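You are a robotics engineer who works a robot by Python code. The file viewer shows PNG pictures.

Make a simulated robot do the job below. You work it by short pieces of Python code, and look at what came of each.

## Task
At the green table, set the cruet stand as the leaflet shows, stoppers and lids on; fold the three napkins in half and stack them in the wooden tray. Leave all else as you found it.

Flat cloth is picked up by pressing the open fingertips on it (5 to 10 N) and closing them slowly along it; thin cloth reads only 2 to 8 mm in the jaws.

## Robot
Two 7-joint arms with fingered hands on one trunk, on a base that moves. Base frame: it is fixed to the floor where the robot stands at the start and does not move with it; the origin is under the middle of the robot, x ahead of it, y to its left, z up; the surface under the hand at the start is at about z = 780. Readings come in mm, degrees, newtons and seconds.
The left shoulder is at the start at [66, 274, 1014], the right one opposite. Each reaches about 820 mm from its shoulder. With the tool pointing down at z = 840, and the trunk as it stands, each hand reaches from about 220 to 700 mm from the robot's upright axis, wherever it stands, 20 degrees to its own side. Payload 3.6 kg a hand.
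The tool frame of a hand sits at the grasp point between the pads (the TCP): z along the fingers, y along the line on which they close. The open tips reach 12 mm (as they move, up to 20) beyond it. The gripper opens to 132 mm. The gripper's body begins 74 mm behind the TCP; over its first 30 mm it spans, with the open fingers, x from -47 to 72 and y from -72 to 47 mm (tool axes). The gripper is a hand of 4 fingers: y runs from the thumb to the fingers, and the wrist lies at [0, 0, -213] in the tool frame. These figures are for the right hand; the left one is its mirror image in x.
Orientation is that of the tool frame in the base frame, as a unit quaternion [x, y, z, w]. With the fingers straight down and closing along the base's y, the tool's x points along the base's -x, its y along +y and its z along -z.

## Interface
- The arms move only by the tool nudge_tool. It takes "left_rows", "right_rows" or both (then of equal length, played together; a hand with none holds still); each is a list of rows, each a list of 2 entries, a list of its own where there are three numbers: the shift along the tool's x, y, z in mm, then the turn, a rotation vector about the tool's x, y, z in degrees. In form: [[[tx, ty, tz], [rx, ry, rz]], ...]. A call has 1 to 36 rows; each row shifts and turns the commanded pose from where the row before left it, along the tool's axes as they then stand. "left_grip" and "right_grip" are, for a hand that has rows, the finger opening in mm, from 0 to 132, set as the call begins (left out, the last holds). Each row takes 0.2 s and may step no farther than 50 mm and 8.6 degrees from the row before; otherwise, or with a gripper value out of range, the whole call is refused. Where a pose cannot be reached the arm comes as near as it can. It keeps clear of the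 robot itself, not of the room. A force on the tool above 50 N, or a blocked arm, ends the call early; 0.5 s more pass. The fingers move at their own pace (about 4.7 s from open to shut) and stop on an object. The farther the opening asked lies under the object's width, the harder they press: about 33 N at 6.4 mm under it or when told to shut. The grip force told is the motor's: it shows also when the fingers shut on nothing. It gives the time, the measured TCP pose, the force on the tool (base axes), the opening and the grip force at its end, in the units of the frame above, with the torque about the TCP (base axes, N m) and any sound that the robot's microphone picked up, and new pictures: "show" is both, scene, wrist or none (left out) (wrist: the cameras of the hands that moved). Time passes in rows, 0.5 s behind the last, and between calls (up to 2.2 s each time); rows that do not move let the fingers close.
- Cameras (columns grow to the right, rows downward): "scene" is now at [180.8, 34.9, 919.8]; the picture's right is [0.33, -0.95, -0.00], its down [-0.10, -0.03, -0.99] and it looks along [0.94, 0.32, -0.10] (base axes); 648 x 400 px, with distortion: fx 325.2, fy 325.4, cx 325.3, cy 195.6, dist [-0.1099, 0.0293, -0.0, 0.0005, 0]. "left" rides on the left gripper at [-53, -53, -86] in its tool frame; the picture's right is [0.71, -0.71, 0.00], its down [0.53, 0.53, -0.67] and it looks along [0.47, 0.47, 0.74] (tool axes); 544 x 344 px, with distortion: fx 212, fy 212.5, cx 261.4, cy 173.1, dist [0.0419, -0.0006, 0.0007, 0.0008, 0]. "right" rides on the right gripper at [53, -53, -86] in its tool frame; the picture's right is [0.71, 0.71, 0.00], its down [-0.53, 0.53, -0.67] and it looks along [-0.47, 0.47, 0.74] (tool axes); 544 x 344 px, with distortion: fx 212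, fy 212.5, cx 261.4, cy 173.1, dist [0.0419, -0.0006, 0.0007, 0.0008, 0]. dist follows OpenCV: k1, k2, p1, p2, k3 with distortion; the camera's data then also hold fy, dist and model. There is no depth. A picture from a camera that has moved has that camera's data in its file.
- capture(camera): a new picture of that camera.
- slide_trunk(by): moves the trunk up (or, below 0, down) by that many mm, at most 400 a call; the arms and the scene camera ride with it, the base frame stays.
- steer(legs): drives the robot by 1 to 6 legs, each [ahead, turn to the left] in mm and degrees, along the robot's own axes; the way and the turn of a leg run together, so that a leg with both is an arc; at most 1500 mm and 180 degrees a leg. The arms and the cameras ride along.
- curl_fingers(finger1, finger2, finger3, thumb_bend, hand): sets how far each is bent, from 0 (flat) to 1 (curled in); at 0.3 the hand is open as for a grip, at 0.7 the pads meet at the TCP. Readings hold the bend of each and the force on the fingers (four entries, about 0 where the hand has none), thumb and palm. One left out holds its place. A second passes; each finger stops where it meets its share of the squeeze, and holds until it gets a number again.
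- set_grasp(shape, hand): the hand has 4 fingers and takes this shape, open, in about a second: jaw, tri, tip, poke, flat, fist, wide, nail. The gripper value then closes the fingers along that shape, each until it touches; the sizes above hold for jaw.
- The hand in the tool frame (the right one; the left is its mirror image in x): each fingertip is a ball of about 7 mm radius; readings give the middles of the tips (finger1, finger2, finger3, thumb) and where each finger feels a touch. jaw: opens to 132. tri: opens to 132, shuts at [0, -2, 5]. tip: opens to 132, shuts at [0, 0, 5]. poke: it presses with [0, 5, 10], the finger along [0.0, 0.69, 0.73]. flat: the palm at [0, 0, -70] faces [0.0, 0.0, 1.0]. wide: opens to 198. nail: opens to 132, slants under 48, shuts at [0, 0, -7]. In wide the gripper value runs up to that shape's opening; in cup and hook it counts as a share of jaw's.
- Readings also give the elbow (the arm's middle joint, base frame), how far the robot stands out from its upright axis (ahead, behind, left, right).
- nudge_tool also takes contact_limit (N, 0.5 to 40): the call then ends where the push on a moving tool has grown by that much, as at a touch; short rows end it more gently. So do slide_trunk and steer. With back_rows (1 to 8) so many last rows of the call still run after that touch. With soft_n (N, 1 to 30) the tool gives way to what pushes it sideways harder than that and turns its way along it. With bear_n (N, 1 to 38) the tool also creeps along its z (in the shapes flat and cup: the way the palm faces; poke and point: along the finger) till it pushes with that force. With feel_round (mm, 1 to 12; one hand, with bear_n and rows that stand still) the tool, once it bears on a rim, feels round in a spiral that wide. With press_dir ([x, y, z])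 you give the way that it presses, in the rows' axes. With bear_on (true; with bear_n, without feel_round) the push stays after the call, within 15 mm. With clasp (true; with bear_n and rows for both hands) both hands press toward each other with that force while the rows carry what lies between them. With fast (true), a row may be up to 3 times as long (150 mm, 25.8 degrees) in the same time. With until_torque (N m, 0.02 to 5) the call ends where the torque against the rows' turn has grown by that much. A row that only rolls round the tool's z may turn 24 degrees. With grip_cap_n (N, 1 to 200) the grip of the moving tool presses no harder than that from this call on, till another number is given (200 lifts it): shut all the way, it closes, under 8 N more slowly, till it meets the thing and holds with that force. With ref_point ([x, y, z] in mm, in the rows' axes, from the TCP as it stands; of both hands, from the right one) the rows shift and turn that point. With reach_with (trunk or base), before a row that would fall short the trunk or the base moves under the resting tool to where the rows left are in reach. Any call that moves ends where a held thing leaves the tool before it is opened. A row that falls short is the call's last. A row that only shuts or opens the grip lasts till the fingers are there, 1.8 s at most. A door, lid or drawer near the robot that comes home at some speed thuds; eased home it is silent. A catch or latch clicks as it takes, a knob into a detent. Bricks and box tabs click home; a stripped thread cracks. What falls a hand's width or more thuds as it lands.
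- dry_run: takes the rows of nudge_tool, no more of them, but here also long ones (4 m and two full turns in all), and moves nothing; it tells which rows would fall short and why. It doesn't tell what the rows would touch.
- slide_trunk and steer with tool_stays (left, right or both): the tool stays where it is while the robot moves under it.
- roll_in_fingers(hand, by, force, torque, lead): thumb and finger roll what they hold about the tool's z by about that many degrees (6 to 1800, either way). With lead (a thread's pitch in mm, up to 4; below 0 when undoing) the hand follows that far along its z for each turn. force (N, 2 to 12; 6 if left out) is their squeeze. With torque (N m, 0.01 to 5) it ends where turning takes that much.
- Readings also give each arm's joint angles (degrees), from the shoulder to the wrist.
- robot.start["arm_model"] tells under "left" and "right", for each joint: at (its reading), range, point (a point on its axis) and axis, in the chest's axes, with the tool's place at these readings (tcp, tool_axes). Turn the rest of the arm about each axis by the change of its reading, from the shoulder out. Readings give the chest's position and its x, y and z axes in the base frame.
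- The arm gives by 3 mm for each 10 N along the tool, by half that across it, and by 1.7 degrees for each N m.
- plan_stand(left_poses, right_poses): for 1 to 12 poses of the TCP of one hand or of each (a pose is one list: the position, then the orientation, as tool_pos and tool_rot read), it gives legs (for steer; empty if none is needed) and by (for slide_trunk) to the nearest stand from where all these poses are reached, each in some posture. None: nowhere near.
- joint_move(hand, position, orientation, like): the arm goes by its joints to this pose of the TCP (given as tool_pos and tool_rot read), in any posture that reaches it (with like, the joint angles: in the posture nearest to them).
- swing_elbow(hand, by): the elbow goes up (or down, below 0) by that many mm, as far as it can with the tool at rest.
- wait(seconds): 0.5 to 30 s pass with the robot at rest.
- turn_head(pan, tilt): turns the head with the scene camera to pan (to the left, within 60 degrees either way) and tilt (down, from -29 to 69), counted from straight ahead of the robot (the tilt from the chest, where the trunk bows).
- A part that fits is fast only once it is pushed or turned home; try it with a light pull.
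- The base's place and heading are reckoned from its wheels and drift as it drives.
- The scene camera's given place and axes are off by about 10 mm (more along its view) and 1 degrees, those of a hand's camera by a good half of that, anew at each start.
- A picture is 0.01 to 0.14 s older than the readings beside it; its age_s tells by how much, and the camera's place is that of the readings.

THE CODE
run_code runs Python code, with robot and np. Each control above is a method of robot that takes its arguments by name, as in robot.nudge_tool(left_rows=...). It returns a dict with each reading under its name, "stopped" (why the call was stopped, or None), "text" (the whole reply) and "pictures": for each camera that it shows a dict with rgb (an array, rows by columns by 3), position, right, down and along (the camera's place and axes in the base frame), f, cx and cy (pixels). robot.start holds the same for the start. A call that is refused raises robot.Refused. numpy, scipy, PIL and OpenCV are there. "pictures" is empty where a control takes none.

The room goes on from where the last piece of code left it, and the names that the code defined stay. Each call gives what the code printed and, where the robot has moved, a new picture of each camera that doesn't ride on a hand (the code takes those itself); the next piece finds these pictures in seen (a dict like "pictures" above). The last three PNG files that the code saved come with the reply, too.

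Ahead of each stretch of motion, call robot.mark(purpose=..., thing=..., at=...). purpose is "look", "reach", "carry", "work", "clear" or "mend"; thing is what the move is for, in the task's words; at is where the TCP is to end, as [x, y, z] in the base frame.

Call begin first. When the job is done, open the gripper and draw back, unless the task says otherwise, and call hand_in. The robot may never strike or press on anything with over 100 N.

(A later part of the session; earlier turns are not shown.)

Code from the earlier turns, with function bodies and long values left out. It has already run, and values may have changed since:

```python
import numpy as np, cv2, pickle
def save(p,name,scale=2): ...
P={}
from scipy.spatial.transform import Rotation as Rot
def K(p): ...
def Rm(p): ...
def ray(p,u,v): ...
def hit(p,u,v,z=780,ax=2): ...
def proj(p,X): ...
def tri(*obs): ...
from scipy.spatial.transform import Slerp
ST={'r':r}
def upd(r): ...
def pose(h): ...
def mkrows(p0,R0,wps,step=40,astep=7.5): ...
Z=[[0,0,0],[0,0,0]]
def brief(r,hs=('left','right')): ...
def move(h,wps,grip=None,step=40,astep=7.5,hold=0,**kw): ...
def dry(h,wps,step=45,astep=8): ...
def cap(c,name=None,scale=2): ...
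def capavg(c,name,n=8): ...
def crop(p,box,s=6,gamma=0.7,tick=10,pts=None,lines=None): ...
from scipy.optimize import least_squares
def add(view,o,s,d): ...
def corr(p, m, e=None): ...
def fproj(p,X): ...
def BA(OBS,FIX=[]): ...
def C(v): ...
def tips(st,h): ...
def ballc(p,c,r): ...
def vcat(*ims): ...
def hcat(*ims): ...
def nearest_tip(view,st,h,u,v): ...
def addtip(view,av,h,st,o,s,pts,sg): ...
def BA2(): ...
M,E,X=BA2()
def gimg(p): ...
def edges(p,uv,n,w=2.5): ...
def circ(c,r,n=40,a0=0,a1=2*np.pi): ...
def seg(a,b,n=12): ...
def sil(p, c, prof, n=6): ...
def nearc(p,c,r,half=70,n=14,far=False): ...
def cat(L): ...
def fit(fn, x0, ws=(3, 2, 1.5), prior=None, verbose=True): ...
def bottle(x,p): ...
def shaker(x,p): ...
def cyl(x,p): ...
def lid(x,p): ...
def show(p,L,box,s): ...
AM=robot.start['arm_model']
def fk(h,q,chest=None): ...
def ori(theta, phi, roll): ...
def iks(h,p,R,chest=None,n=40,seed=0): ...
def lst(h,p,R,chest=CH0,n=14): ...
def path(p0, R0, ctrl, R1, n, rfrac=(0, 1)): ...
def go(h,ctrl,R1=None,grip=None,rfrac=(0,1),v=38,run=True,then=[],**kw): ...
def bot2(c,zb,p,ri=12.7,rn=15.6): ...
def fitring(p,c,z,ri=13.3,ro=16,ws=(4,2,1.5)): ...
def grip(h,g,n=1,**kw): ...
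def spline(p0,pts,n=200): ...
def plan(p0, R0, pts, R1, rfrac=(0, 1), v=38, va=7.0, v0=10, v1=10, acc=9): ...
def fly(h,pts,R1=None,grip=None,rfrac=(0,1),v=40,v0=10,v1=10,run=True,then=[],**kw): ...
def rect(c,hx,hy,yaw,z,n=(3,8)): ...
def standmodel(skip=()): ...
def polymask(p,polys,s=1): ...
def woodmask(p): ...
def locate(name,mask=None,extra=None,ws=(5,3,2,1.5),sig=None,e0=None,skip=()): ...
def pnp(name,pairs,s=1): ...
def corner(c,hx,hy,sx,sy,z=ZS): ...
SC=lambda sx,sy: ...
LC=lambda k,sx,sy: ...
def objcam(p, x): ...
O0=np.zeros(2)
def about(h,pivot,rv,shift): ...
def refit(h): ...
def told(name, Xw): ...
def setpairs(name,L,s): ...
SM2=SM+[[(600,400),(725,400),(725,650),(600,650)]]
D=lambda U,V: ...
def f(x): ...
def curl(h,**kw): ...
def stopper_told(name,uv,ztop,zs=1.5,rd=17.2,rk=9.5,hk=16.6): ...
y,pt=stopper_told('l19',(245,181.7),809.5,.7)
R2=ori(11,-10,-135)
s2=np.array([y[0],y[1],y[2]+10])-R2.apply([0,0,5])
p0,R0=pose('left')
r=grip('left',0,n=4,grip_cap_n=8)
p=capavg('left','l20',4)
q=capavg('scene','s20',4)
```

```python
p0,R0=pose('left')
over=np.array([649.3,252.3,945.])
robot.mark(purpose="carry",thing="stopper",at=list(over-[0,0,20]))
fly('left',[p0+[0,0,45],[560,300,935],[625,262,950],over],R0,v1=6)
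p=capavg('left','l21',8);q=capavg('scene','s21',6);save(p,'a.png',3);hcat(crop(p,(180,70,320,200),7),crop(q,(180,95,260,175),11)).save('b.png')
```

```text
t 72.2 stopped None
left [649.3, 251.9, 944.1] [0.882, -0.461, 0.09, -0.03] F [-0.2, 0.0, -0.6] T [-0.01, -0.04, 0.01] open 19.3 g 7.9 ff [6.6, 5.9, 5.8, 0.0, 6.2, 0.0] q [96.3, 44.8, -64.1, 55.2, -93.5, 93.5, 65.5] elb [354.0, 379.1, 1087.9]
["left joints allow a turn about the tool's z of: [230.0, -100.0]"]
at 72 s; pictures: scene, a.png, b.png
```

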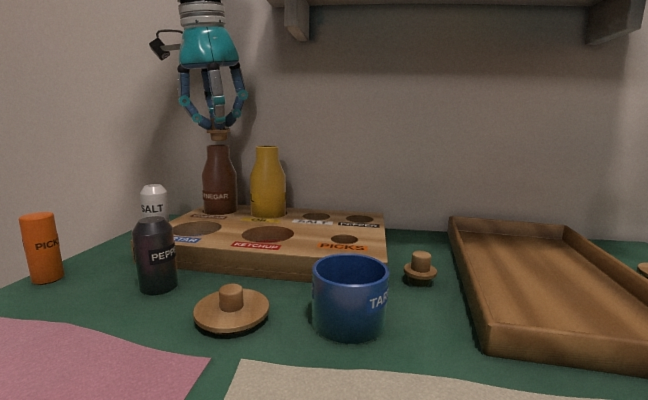

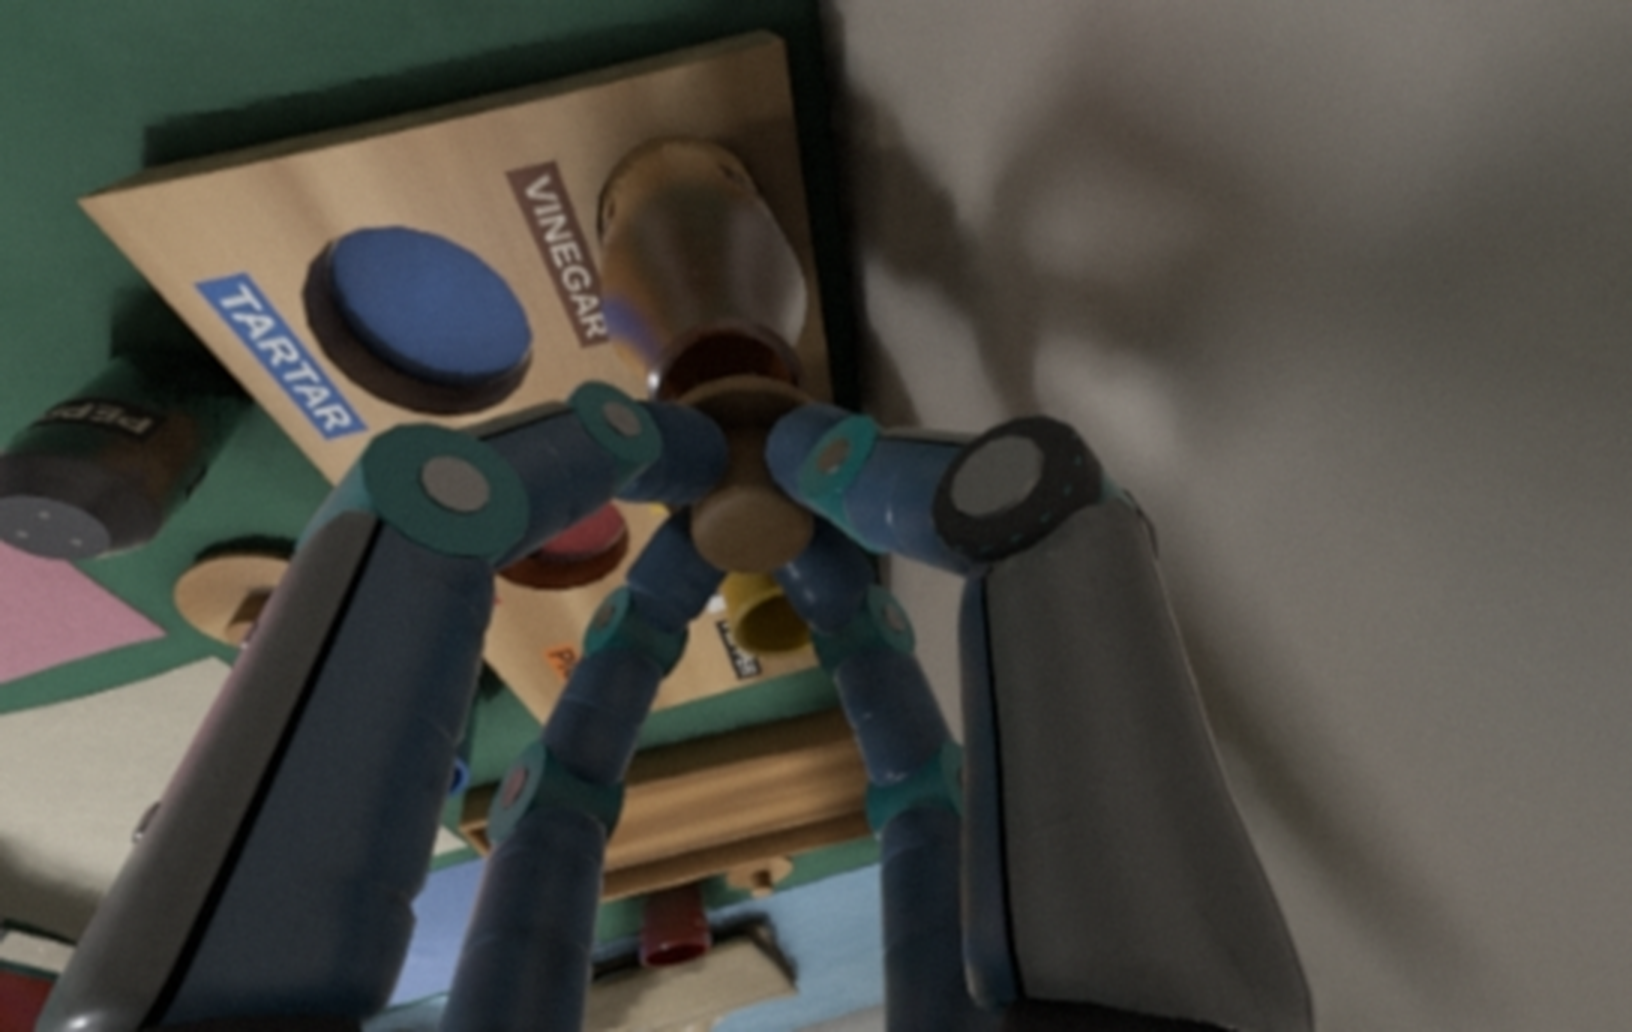

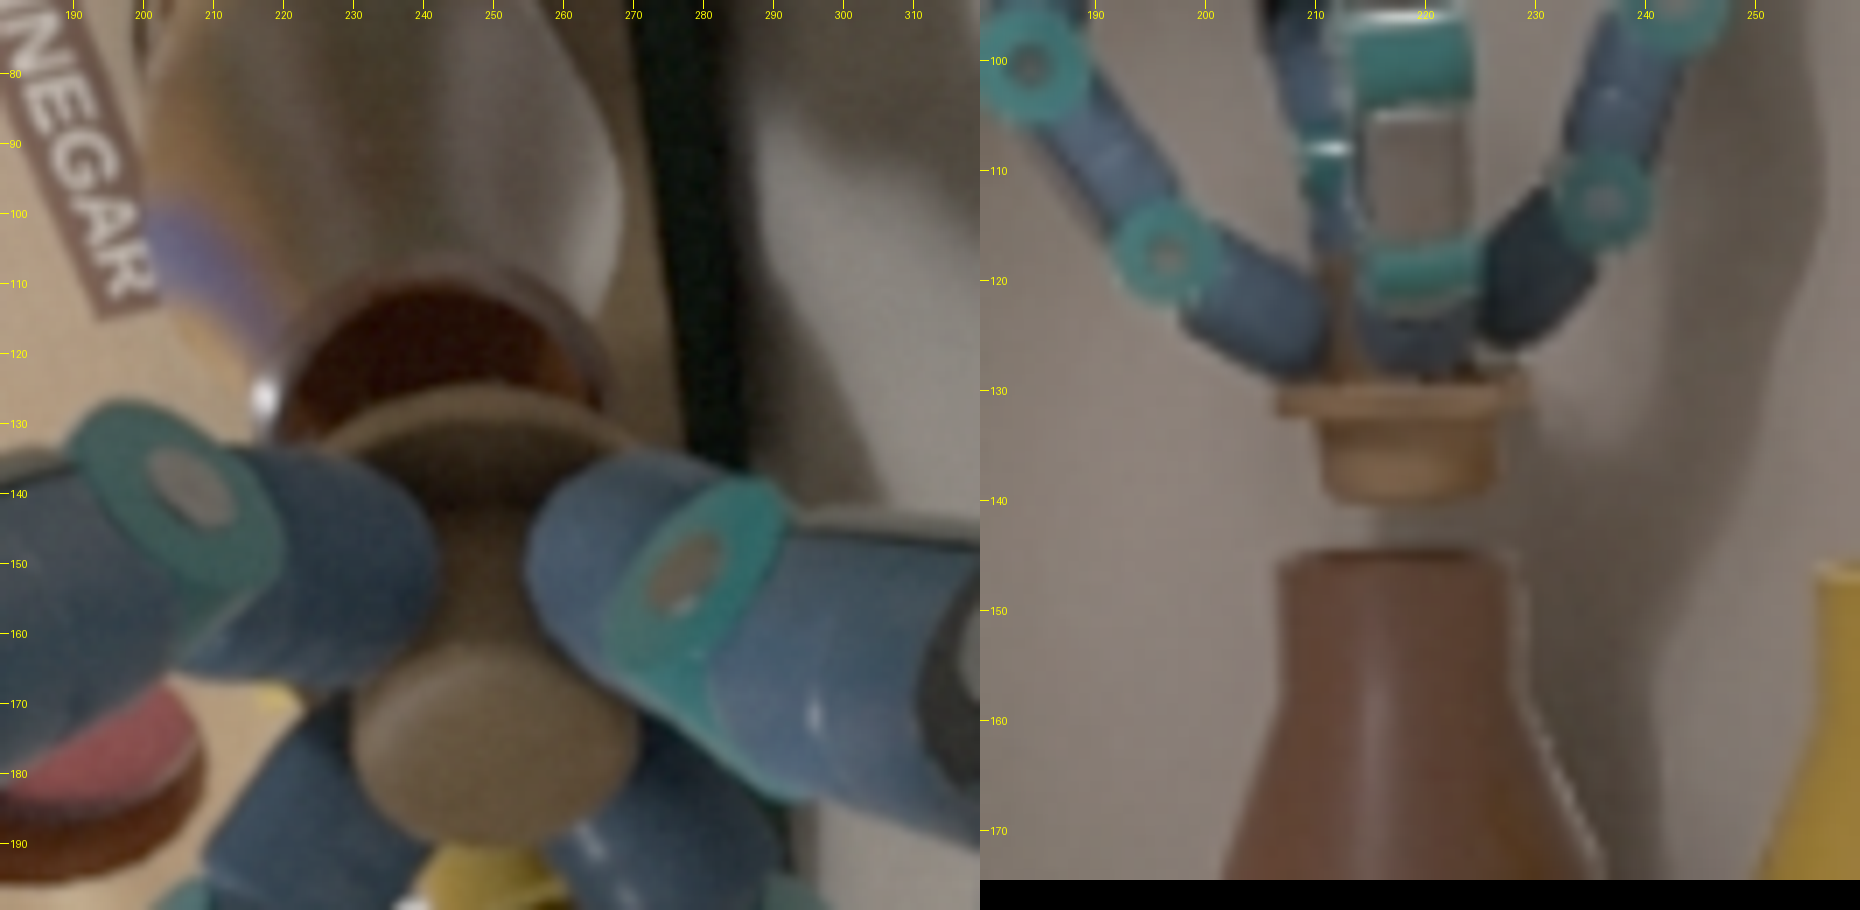

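```python
hs=locate('s21',polymask(P['s21'],SM2,3),ws=(2,1.5));hs.pop('mask')
e0=setpairs('l21',[(SC(-1,1),(78,201)),(LC('V',1,1),(555,161)),(LC('V',-1,1),(505,171)),(LC('V',-1,-1),(583,347)),(LC('T',1,1),(246,273)),(LC('T',-1,1),(194,282)),(LC('T',-1,-1),(323,439)),(LC('T',1,-1),(367,432)),(X['pFR'],(168,634)),(X['wFL'],(217,657)),(LC('P',1,-1),(761,673))],3)
FM=[[(0,1032),(300,540),(370,410),(570,380),(590,330),(585,200),(640,130),(740,130),(820,280),(820,400),(1130,400),(1330,1032),(880,1032),(810,660),(720,660),(720,590),(610,850),(570,1032)]]
hl=locate('l21',polymask(P['l21'],FM,3),e0=e0,ws=(2,1.5),skip=('hO','hS','hP','O','S','hV'));hl.pop('mask')
mo=fit(lambda x:[(hl,*nearc(hl,x[:3],13.2,80,24)),(hs,*cat(sil(hs,x[:2],[(x[2]-16,15.8,x[2]-2,15.8)],8)+[nearc(hs,x[:3],15.8,60,10,far=True)]))],[652.8,251.3,910],ws=(3,2,1.5))
def stopm(a,b,rp):
    # origin: middle of the plug's foot
    return [(a,*cat([nearc(a,[0,0,12],17.2,38,14),nearc(a,[0,0,16],17.2,30,10),nearc(a,[0,0,32.6],9.5,100,20,far=True)])),(b,*cat(sil(b,O0,[(2,rp,11,rp),(12.3,17.2,15.7,17.2)],5)+[nearc(b,[0,0,0],rp,60,12),nearc(b,[0,0,16],17.2,70,12)]))]
f=lambda x:stopm(objcam(hl,x),objcam(hs,x),x[5])
k=tri((hl,250.3,176),(hs,216,116.5));print(k)
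x=fit(f,[655,250,917,0,-4,11.8],ws=(3,2,1.5),prior=np.array([5,5,5,6,6,1]))
F=f(x);hcat(show(hl,[F[0][1]@Rot.from_rotvec(np.radians([x[3],x[4],0])).as_matrix().T+x[:3],circ(mo,13.2)[0]],(200,90,300,200),8),show(F[1][0],[F[1][1]],(195,110,240,160),18)).save('a.png')
```

```text
fit [ 0.38  0.2  -0.99 -0.02 -0.09 -0.04] n 371 med 0.17
pnp [ 3.46 -2.67  4.97 -0.02 -0.12 -0.21] [-2.11 -0.21 -1.17 -0.15  0.15  0.49 -0.46  0.74  0.18 -0.29  1.38  0.7   2.91  0.1   0.78 -1.4   0.18  0.33 -1.45 -0.87  0.22  0.82]
fit [ 4.81 -1.38  1.49 -0.59  0.43 -0.29] n 144 med 0.21
fit [653.93 252.73 910.14] n 50 med 0.25
(array([653.77, 252.47, 951.88]), [array([1. , 1.4]), array([-0.4,  0.3])])
fit [655.22 249.39 918.05  -3.71  -2.93  11.67] n 89 med 0.32
at 72 s; pictures: a.png
```

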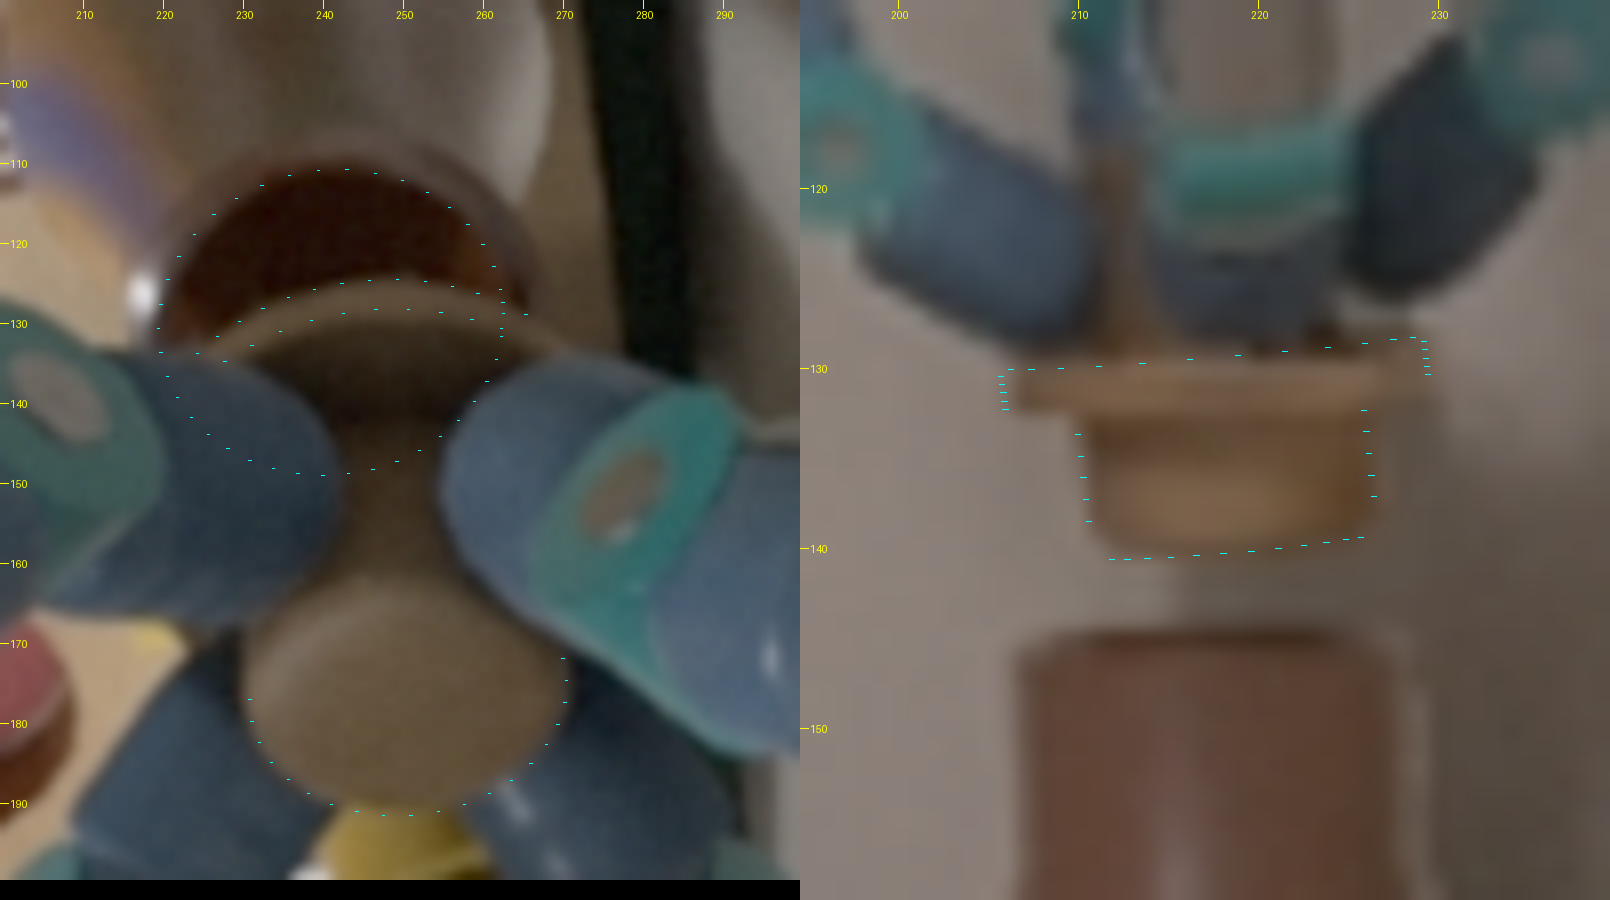

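```python
foot=told('l21',x[:3])
p1,R1=about('left',foot,[2.5,2.5,0],[-1.0,2.3,-3])
robot.mark(purpose="carry",thing="stopper",at=list(p1-[0,0,17]))
r=move('left',[(p1,R1,3),(p1-[0,0,22],R1,3)],contact_limit=5)
p=capavg('left','l22',4);q=capavg('scene','s22',4);hcat(crop(p,(180,70,320,200),7),crop(q,(180,95,260,175),11)).save('b.png')
```

```text
t 75.0 stopped stopped in row 10 (left hand): the force on the tool changed by as much as was asked; the commanded pose now lies on the row's line, as far along as the tool got
left [649.8, 253.4, 923.5] [0.883, -0.464, 0.06, -0.041] F [0.0, 0.2, 1.3] T [-0.02, 0.09, -0.01] open 19.6 g 8.0 ff [6.6, 6.8, 5.0, 0.1, 6.7, 0.0] q [95.9, 42.3, -66.0, 52.1, -94.6, 94.2, 64.1] elb [358.9, 367.1, 1081.0]
["left joints allow a turn about the tool's z of: [230.0, -110.0]", "stopped in row 10 (left hand): the force on the tool changed by as much as was asked; the commanded pose now lies on the row's line, as far along as the tool got"]
at 75 s; pictures: scene, b.png
```

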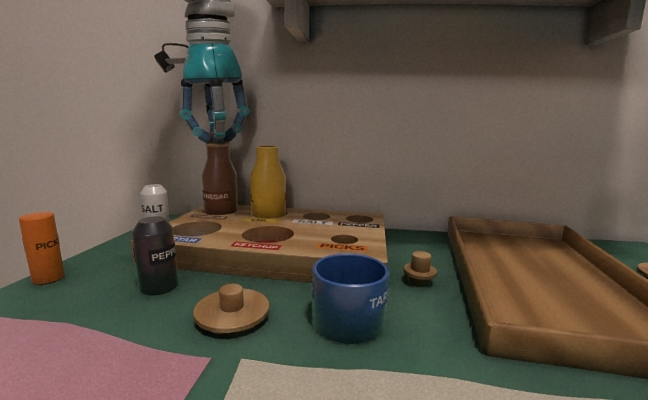

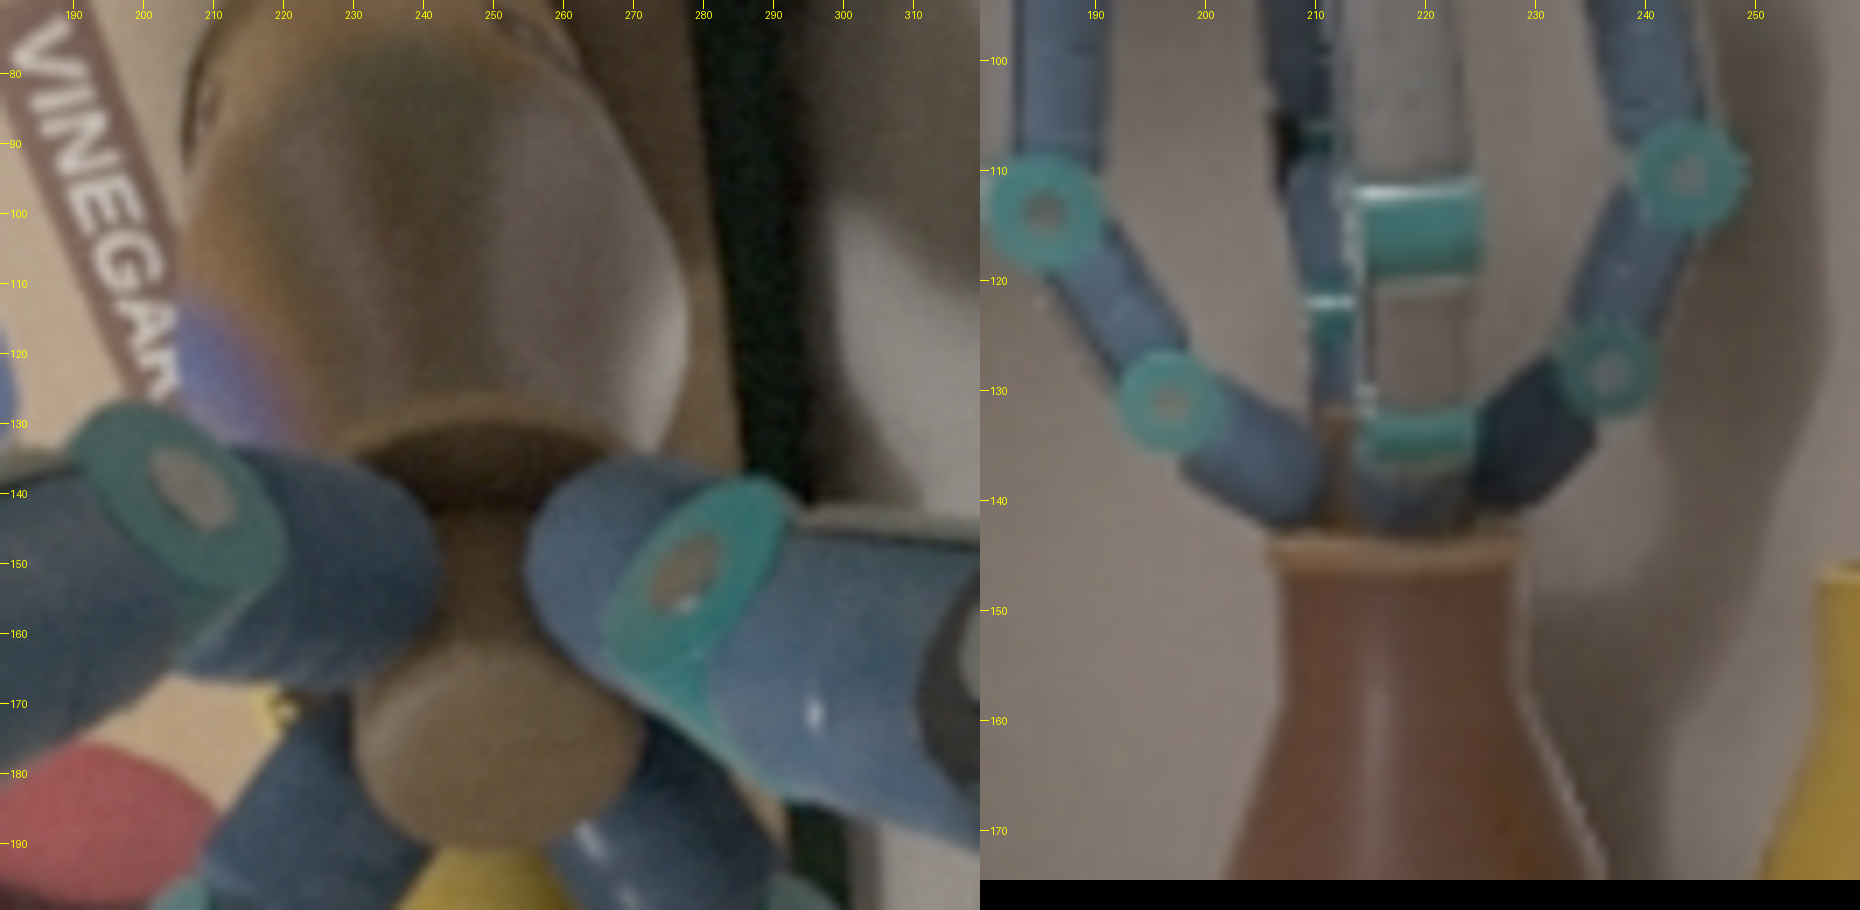

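```python
robot.mark(purpose="work",thing="stopper",at=[650,253,921])
p0,R0=pose('left')
r=upd(robot.nudge_tool(left_rows=[Z]*3,bear_n=12,press_dir=[float(v) for v in R0.inv().apply([0,0,-1])]));brief(r,['left']);print(r['left_fingertips'])
p=capavg('left','l22',4);q=capavg('scene','s22',4);hcat(crop(p,(180,70,320,200),7),crop(q,(180,95,260,175),11)).save('b.png')
```

```text
t 76.1 stopped None
left [649.5, 252.7, 922.2] [0.883, -0.464, 0.064, -0.042] F [0.9, 1.1, 10.5] T [-0.01, 0.08, 0.0] open 19.9 g 7.6 ff [8.9, 8.1, 6.0, 0.0, 7.9, 0.1] q [95.5, 42.6, -65.9, 52.8, -94.7, 93.8, 64.5] elb [359.0, 368.9, 1080.1]
["left joints allow a turn about the tool's z of: [230.0, -110.0]"]
[[-14.2, 0.3, 3.4], [-0.3, 12.7, 3.4], [14.0, 0.6, 4.5], [0.0, -15.4, 3.9]]
at 76 s; pictures: scene, b.png
```

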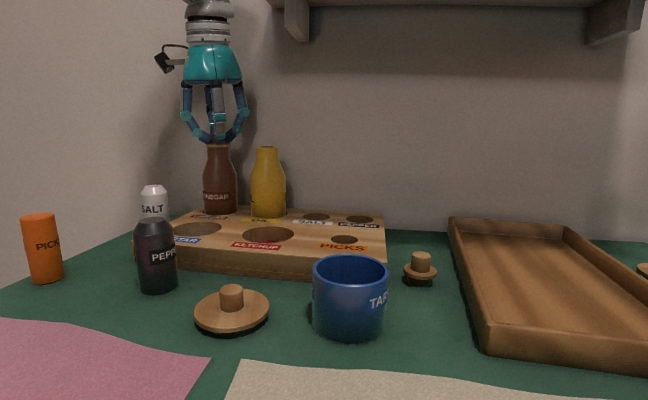

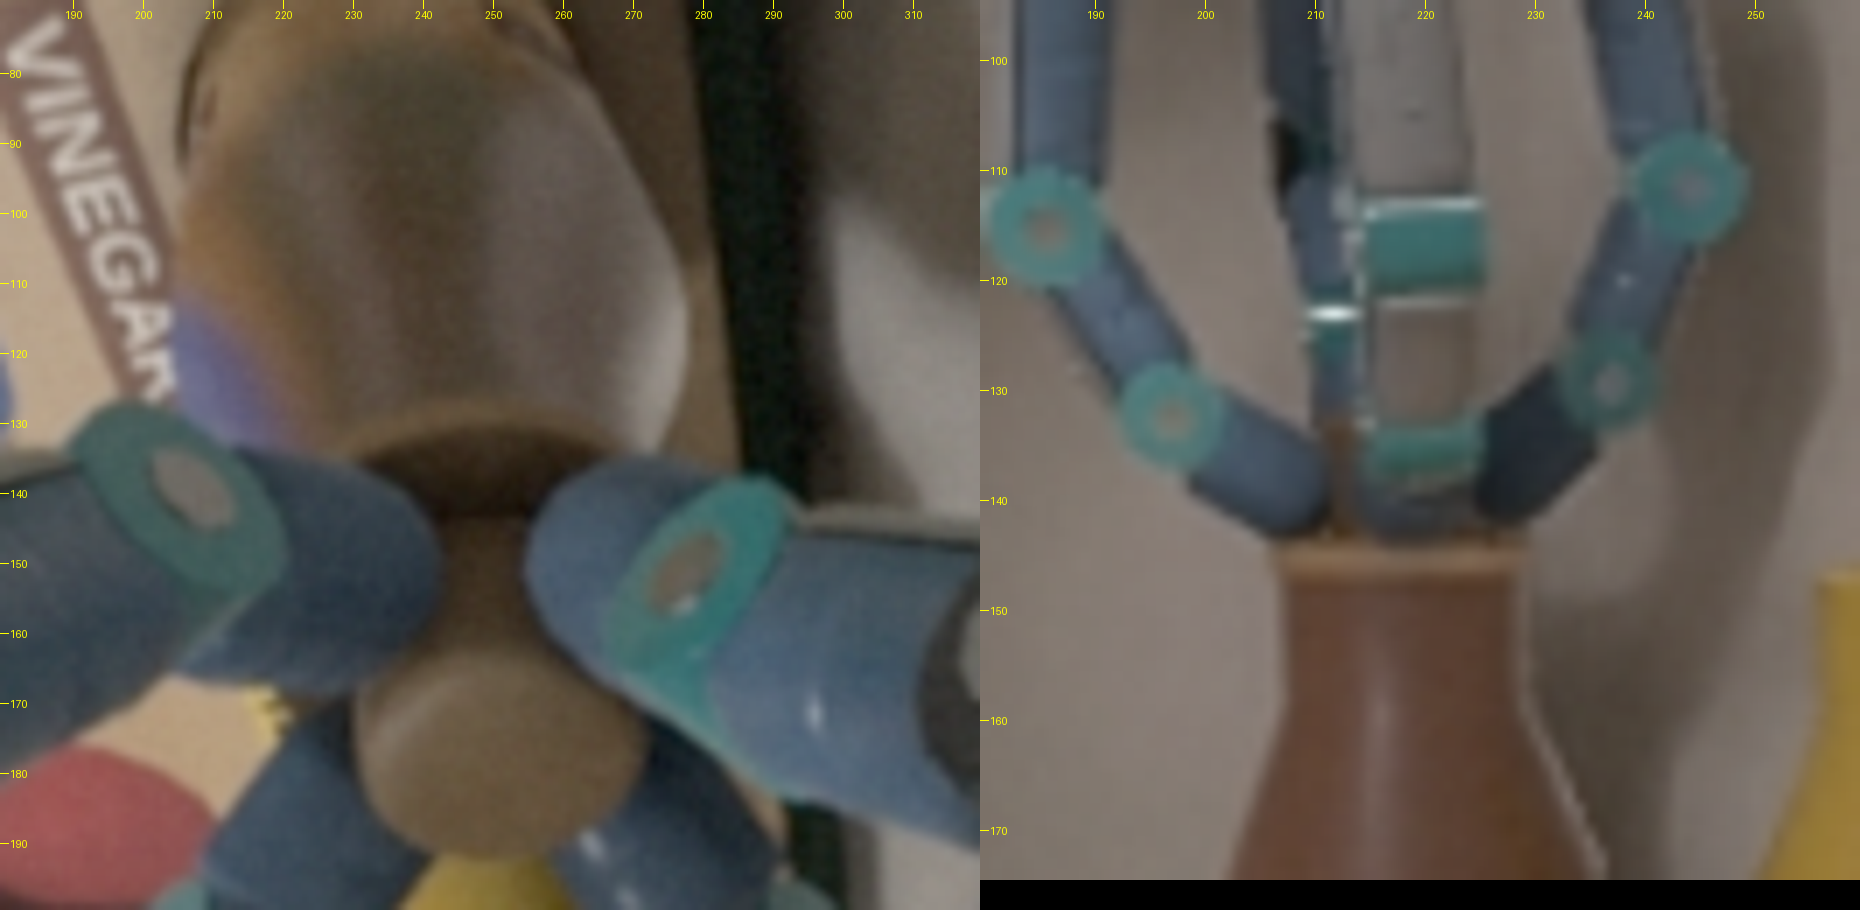

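```python
def track(h,q0,poses,chest=None):
    # least-change IK along poses, as a guess at what the arm will do
    rg=np.array(AM[h]['range']);q=np.array(q0,float);out=[]
    for p,R in poses:
        qa=q.copy()
        def f(x):
            pts,Rt=fk(h,x,chest);return np.r_[pts[7]-p,200*(R.inv()*Rot.from_matrix(Rt)).as_rotvec(),.03*(x-qa)]
        s=least_squares(f,np.clip(q,rg[:,0]+.01,rg[:,1]-.01),bounds=(rg[:,0],rg[:,1]),max_nfev=30);q=s.x;out.append((q.copy(),np.linalg.norm(s.fun[:6])))
    return out
def via(h,keys,q0=None,start=None,n=8,chest=None):
    p,R=pose(h) if start is None else start;q=ST['r'][h+'_joint angles'] if q0 is None else q0
    for p1,R1 in keys:
        sl=Slerp([0,1],Rot.concatenate([R,R1]));o=track(h,q,[(p+(np.array(p1)-p)*t,sl(t)) for t in np.arange(1,n+1)/n],chest);q=o[-1][0];p,R=np.array(p1,float),R1
        pts,_=fk(h,q,chest);print(q.round(0),'err',round(max(e for _,e in o),1),'elb',pts[3].round(0),'wr',pts[5].round(0))
for roll,ph in((135,-75),(45,-62),(-135,-45)):
    print(roll);via('left',[([470,150,900],ori(26,-10,roll) if roll!=45 else ori(26,0,-45)),([518,-36,810],ori(26,4,roll)),([648,175,945],ori(26,ph,roll))])
```

```text
135
[  51.   28.  -18.  122. -137.  115.  172.] err 46.3 elb [299. 377. 851.] wr [ 387.  203. 1066.]
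[  62.   -6.  -23.   81. -164.  110.  172.] err 60.4 elb [306. 186. 859.] wr [ 465.   -1. 1013.]
[  83.   24.   -8.   48. -125.  107.   84.] err 20.8 elb [ 371.  314. 1004.] wr [ 624.  265. 1136.]
45
[  93.   56.  -69.  122. -106.   89.   41.] err 0.0 elb [ 328.  435. 1083.] wr [ 377.  150. 1091.]
[ 101.   18.  -86.   84. -110.   78.  -40.] err 0.0 elb [ 372.  236. 1060.] wr [ 425.  -43. 1001.]
[  95.   46.  -67.   59.  -75.   78. -164.] err 0.0 elb [ 351.  388. 1082.] wr [ 604.  257. 1136.]
-135
[  86.   57.  -62.  123. -107.   88.  119.] err 0.0 elb [ 322.  449. 1060.] wr [ 378.  166. 1091.]
[  91.   17.  -74.   84. -121.   89.  135.] err 0.0 elb [ 372.  242. 1010.] wr [ 425.  -42. 1001.]
[ 90.  46. -57.  68. -90.  79.  40.] err 0.0 elb [ 350.  397. 1062.] wr [ 582.  241. 1136.]
at 76 s; pictures: none, as the robot has not moved
```

```python
def handspheres(h,opening):
    rho=opening/2+7;S=[]
    r3=np.interp(rho,[7,14,30,73],[21,28,42.7,70]);z3=np.interp(rho,[7,30,73],[-7,-8.3,-12]);r2=np.interp(rho,[7,14,30,73],[41,45,51.7,58]);z2=np.interp(rho,[7,30,73],[-31,-35,-40])
    for i,d in enumerate(([1,0],[0,1],[-1,0],[0,-1])):
        J=np.array([[rho,5],[r3,z3],[r2,z2],[33,-72]])
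        for a,b in zip(J[:-1],J[1:]):
            for t in(0,.5):q=a+(b-a)*t;S.append(([d[0]*q[0],d[1]*q[0],q[1]],7 if(q[1]>0) else 8.5,'finger'))
        S.append(([d[0]*28,d[1]*28,-90],19,'body'))
    S+=[([0,0,-100],36,'body'),([0,0,-135],36,'body'),([0,0,-170],36,'body')]
    sx=1 if h=='right' else -1
    S+=[([sx*55,-55,-95],19,'cam'),([sx*45,-45,-118],10,'cam')]
    return S
BOX={'shelf':([498,-342,1118],[720,184,1140]),'leaflet':([505,-310,1140],[720,140,1450]),'brL':([634,118,1070],[720,142,1120]),'brR':([634,-302,1070],[720,-278,1120]),'wall':([709,-2000,0],[900,2000,2500]),'stand':([501,0,700],[692,294,809.5]),'table':([110,-432,740],[709,388,779.5]),'table2':([110,-1200,740],[709,-436,781])}
CYL={'vin':(653,251.7,25,866),'vinn':(653,251.7,17,914),'vink':(653,251.7,9.5,931),'oil':(651.5,172,25,866),'oiln':(651.5,172,16,910),'sal':(616,341,18,852),'pep':(460,228.5,18,852),'pik':(444.5,357,14,851.5),'tar':(436.5,33,30,830),'ket':(468,-349,30,830),'lid1':(425.8,132.9,32,791),'lid1k':(425.8,132.9,9.5,807.5),'lid2':(557.5,-332.3,32,791),'lid2k':(557.5,-332.3,9.5,807.5),'st1':(521.4,-36,17,812.5)}
TRAY=np.array([[406.9,-69.8],[386.8,-241.3],[677.8,-274.4],[700.6,-104.4]])
def dists(c,r):
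    out={}
    for k,(a,b) in BOX.items():out[k]=np.linalg.norm(np.maximum(np.maximum(np.array(a)-c,c-np.array(b)),0),axis=1)-r
    for k,(x,y,R,zt) in CYL.items():out[k]=np.hypot(np.maximum(np.hypot(c[:,0]-x,c[:,1]-y)-R,0),np.maximum(c[:,2]-zt,0))-r
    d=[]
    for i in range(4):
        a,b=TRAY[i],TRAY[(i+1)%4];u=(b-a)/np.linalg.norm(b-a);n=np.array([-u[1],u[0]]);n*=np.sign(n@(TRAY.mean(0)-a));a=a+3*n;b=b+3*n
        t=np.clip((c[:,:2]-a)@u,0,np.linalg.norm(b-a));d.append(np.hypot(np.maximum(np.linalg.norm(c[:,:2]-a-np.outer(t,u),axis=1)-3,0),np.maximum(c[:,2]-807.5,0))-r)
    out['tray']=np.min(d,0);return out
AE={'left':np.array([3,-2,2.5]),'right':np.array([-2,3,-2.])}
def armspheres(h,p,R,q,opening,chest=None):
    S=handspheres(h,opening);c=p+R.apply([s[0] for s in S]);r=[s[1] for s in S];nm=[s[2] for s in S]
    pts,_=fk(h,q,chest);w=p+R.apply([0,0,-213]);el=pts[3];ax=np.cross(w-el,R.apply([0,0,1]));ax/=np.linalg.norm(ax)+1e-9
    ex=[(w+ax*12,39,'wrist'),(w-ax*12,39,'wrist')]+[(w+(el-w)*t,42,'fore') for t in(.2,.35,.5,.65,.8)]+[(el,50,'elbow')]
    return np.vstack([c]+[e[0] for e in ex])+AE[h],np.array(r+[e[1] for e in ex]),nm+[e[2] for e in ex]
def check(h,W,opening=None,ignore=(),thr=25,start=None,q0=None,chest=None):
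    opening=ST['r'][h+'_opening'] if opening is None else opening
    Ws=[(w[0],w[1]) for w in W];T=track(h,ST['r'][h+'_joint angles'] if q0 is None else q0,Ws,chest);best={}
    for i,((p,R),(q,e)) in enumerate(zip(Ws,T)):
        c,r,nm=armspheres(h,np.array(p),R,q,opening,chest)
        for k,d in dists(c,r).items():
            j=np.argmin(d)
            if k not in ignore and(k not in best or d[j]<best[k][0]):best[k]=(round(float(d[j]),1),nm[j],i)
    print(len(W),'rows; ikerr',round(max(e for _,e in T),1),'q',T[-1][0].round(0),{k:v for k,v in sorted(best.items(),key=lambda t:t[1][0]) if v[0]<thr});return T[-1][0]
R3=ori(26,4,45);g1=np.array([521.4-3,-36+2,807.5-2.5])-R3.apply([0,0,5]);pre1=g1-R3.apply([0,0,45])
p0,R0=pose('left')
pts=[p0+[-2,0,32],[560,262,950],[465,170,915],[470,20,885],pre1]
W=plan(p0,R0,pts,R3,(.17,.95),v=40)
q=check('left',W,36,ignore=('vink','vinn'));print(np.array([w[0] for w in W]).round(0)[::3])
W2=plan(pre1,R3,[g1],R3);q=check('left',W2,34,ignore=('st1',),q0=q)
R4=ori(26,-62,45);ov=np.array([651.5-4,172+1.5,910+8+28-2.])-R4.apply([0,0,5])+[0,0,-1]
pts2=[g1+[-8,0,50],[480,60,890],[490,190,925],[570,205,952],ov]
W3=plan(g1,R3,pts2,R4,(.15,.8));q=check('left',W3,20,ignore=('st1',),q0=q,thr=35)
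check('left',[(ov-[0,0,20],R4)],34,ignore=('oiln',),q0=q,thr=35)
```

```text
30 rows; ikerr 0.0 q [ 102.   20.  -80.   90. -109.   85.  -39.] {'shelf': (-0.1, 'wrist', 10), 'wall': (13.0, 'finger', 0), 'tar': (21.4, 'finger', 28)}
[[649. 253. 932.]
 [599. 259. 952.]
 [552. 261. 949.]
 [511. 240. 939.]
 [479. 207. 927.]
 [465. 164. 913.]
 [466. 118. 905.]
 [467.  71. 897.]
 [470.  24. 886.]
 [483. -16. 866.]]
4 rows; ikerr 0.0 q [  98.   19.  -83.   85. -113.   81.  -41.] {'tray': (5.4, 'finger', 3), 'stand': (7.4, 'finger', 3), 'tar': (10.8, 'finger', 2), 'table': (13.6, 'finger', 3)}
17 rows; ikerr 0.0 q [  95.   46.  -66.   59.  -75.   78. -164.] {'stand': (11.5, 'finger', 0), 'wall': (15.1, 'finger', 16), 'tray': (15.3, 'finger', 0), 'tar': (15.9, 'finger', 0), 'shelf': (21.3, 'body', 16), 'oiln': (23.2, 'finger', 16), 'vink': (24.9, 'finger', 15), 'table': (25.6, 'finger', 0), 'brL': (33.7, 'body', 16), 'vinn': (33.8, 'finger', 15)}
1 rows; ikerr 0.0 q [  93.   47.  -66.   61.  -76.   76. -164.] {'vink': (10.4, 'finger', 0), 'wall': (12.6, 'finger', 0), 'vinn': (17.8, 'finger', 0), 'shelf': (22.9, 'wrist', 0)}
at 76 s; pictures: none, as the robot has not moved
```

```python
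pts=[p0+[-2,0,32],[540,280,940],[440,215,905],[445,60,885],pre1]
W=plan(p0,R0,pts,R3,(.16,.95),v=40)
q=check('left',W,36,ignore=('vink','vinn'),thr=60)
print(robot.dry_run(left_rows=mkrows(p0,R0,W,50,8.55))['text'])
```

```text
30 rows; ikerr 0.0 q [ 102.   20.  -80.   90. -109.   85.  -39.] {'wall': (13.0, 'finger', 0), 'shelf': (13.7, 'wrist', 0), 'tar': (17.2, 'finger', 27), 'st1': (28.8, 'finger', 29), 'tray': (31.8, 'finger', 29), 'stand': (33.6, 'finger', 29), 'oiln': (40.4, 'finger', 0), 'pep': (41.5, 'finger', 15), 'vin': (53.3, 'finger', 0), 'table': (53.7, 'finger', 29), 'leaflet': (57.5, 'wrist', 1)}
every row is in reach
left fingertips at the last pose, as now bent (base frame): [[507.0, -44.0, 845.0], [505.0, -25.0, 846.0], [488.0, -26.0, 837.0], [488.0, -46.0, 837.0]]
at 76 s; pictures: scene
```

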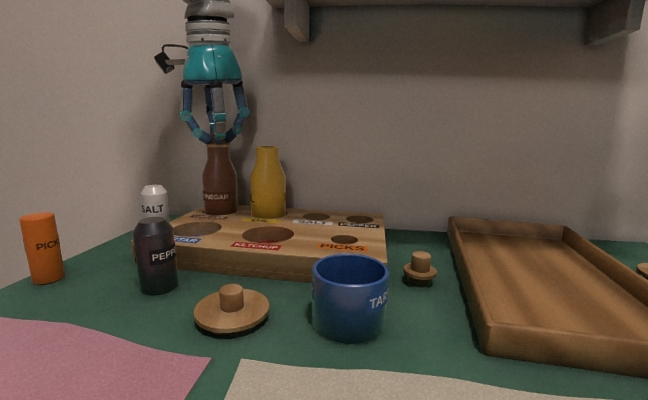

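```python
robot.mark(purpose="clear",thing="stopper",at=[648,253,954])
p0,R0=pose('left')
r=move('left',[(p0+[0,0,2.5],R0)],grip=36,hold=3)
robot.mark(purpose="reach",thing="stopper",at=list(g1))
pts[0]=pose('left')[0]+[-2,2,30]
if r['left_opening']>30: fly('left',pts,R3,rfrac=(.16,.95))
p=capavg('left','l23',6);q=capavg('scene','s23',5);save(p,'a.png',3);save(q,'b.png',3)
```

```text
t 77.4 stopped None
left [649.4, 252.6, 923.0] [0.883, -0.464, 0.061, -0.039] F [0.7, 0.6, 8.2] T [-0.11, 0.2, -0.01] open 38.2 g 0.1 ff [0.1, 8.1, 0.0, 0.0, 0.0, 0.1] q [95.7, 42.3, -65.9, 52.1, -94.4, 94.1, 64.2] elb [359.0, 367.0, 1080.1]
["left joints allow a turn about the tool's z of: [230.0, -110.0]"]
t 84.1 stopped None
left [497.0, -34.4, 844.4] [0.343, 0.912, 0.093, 0.203] F [1.2, -0.2, -0.9] T [0.02, 0.11, 0.01] open 35.4 g 0.0 ff [0.0, 0.1, 0.1, 0.0, 0.1, 0.0] q [100.8, 20.3, -79.5, 90.2, -110.3, 86.0, -39.0] elb [372.9, 245.1, 1067.2]
["left joints allow a turn about the tool's z of: [130.0, -230.0]"]
at 84 s; pictures: scene, a.png, b.png
```

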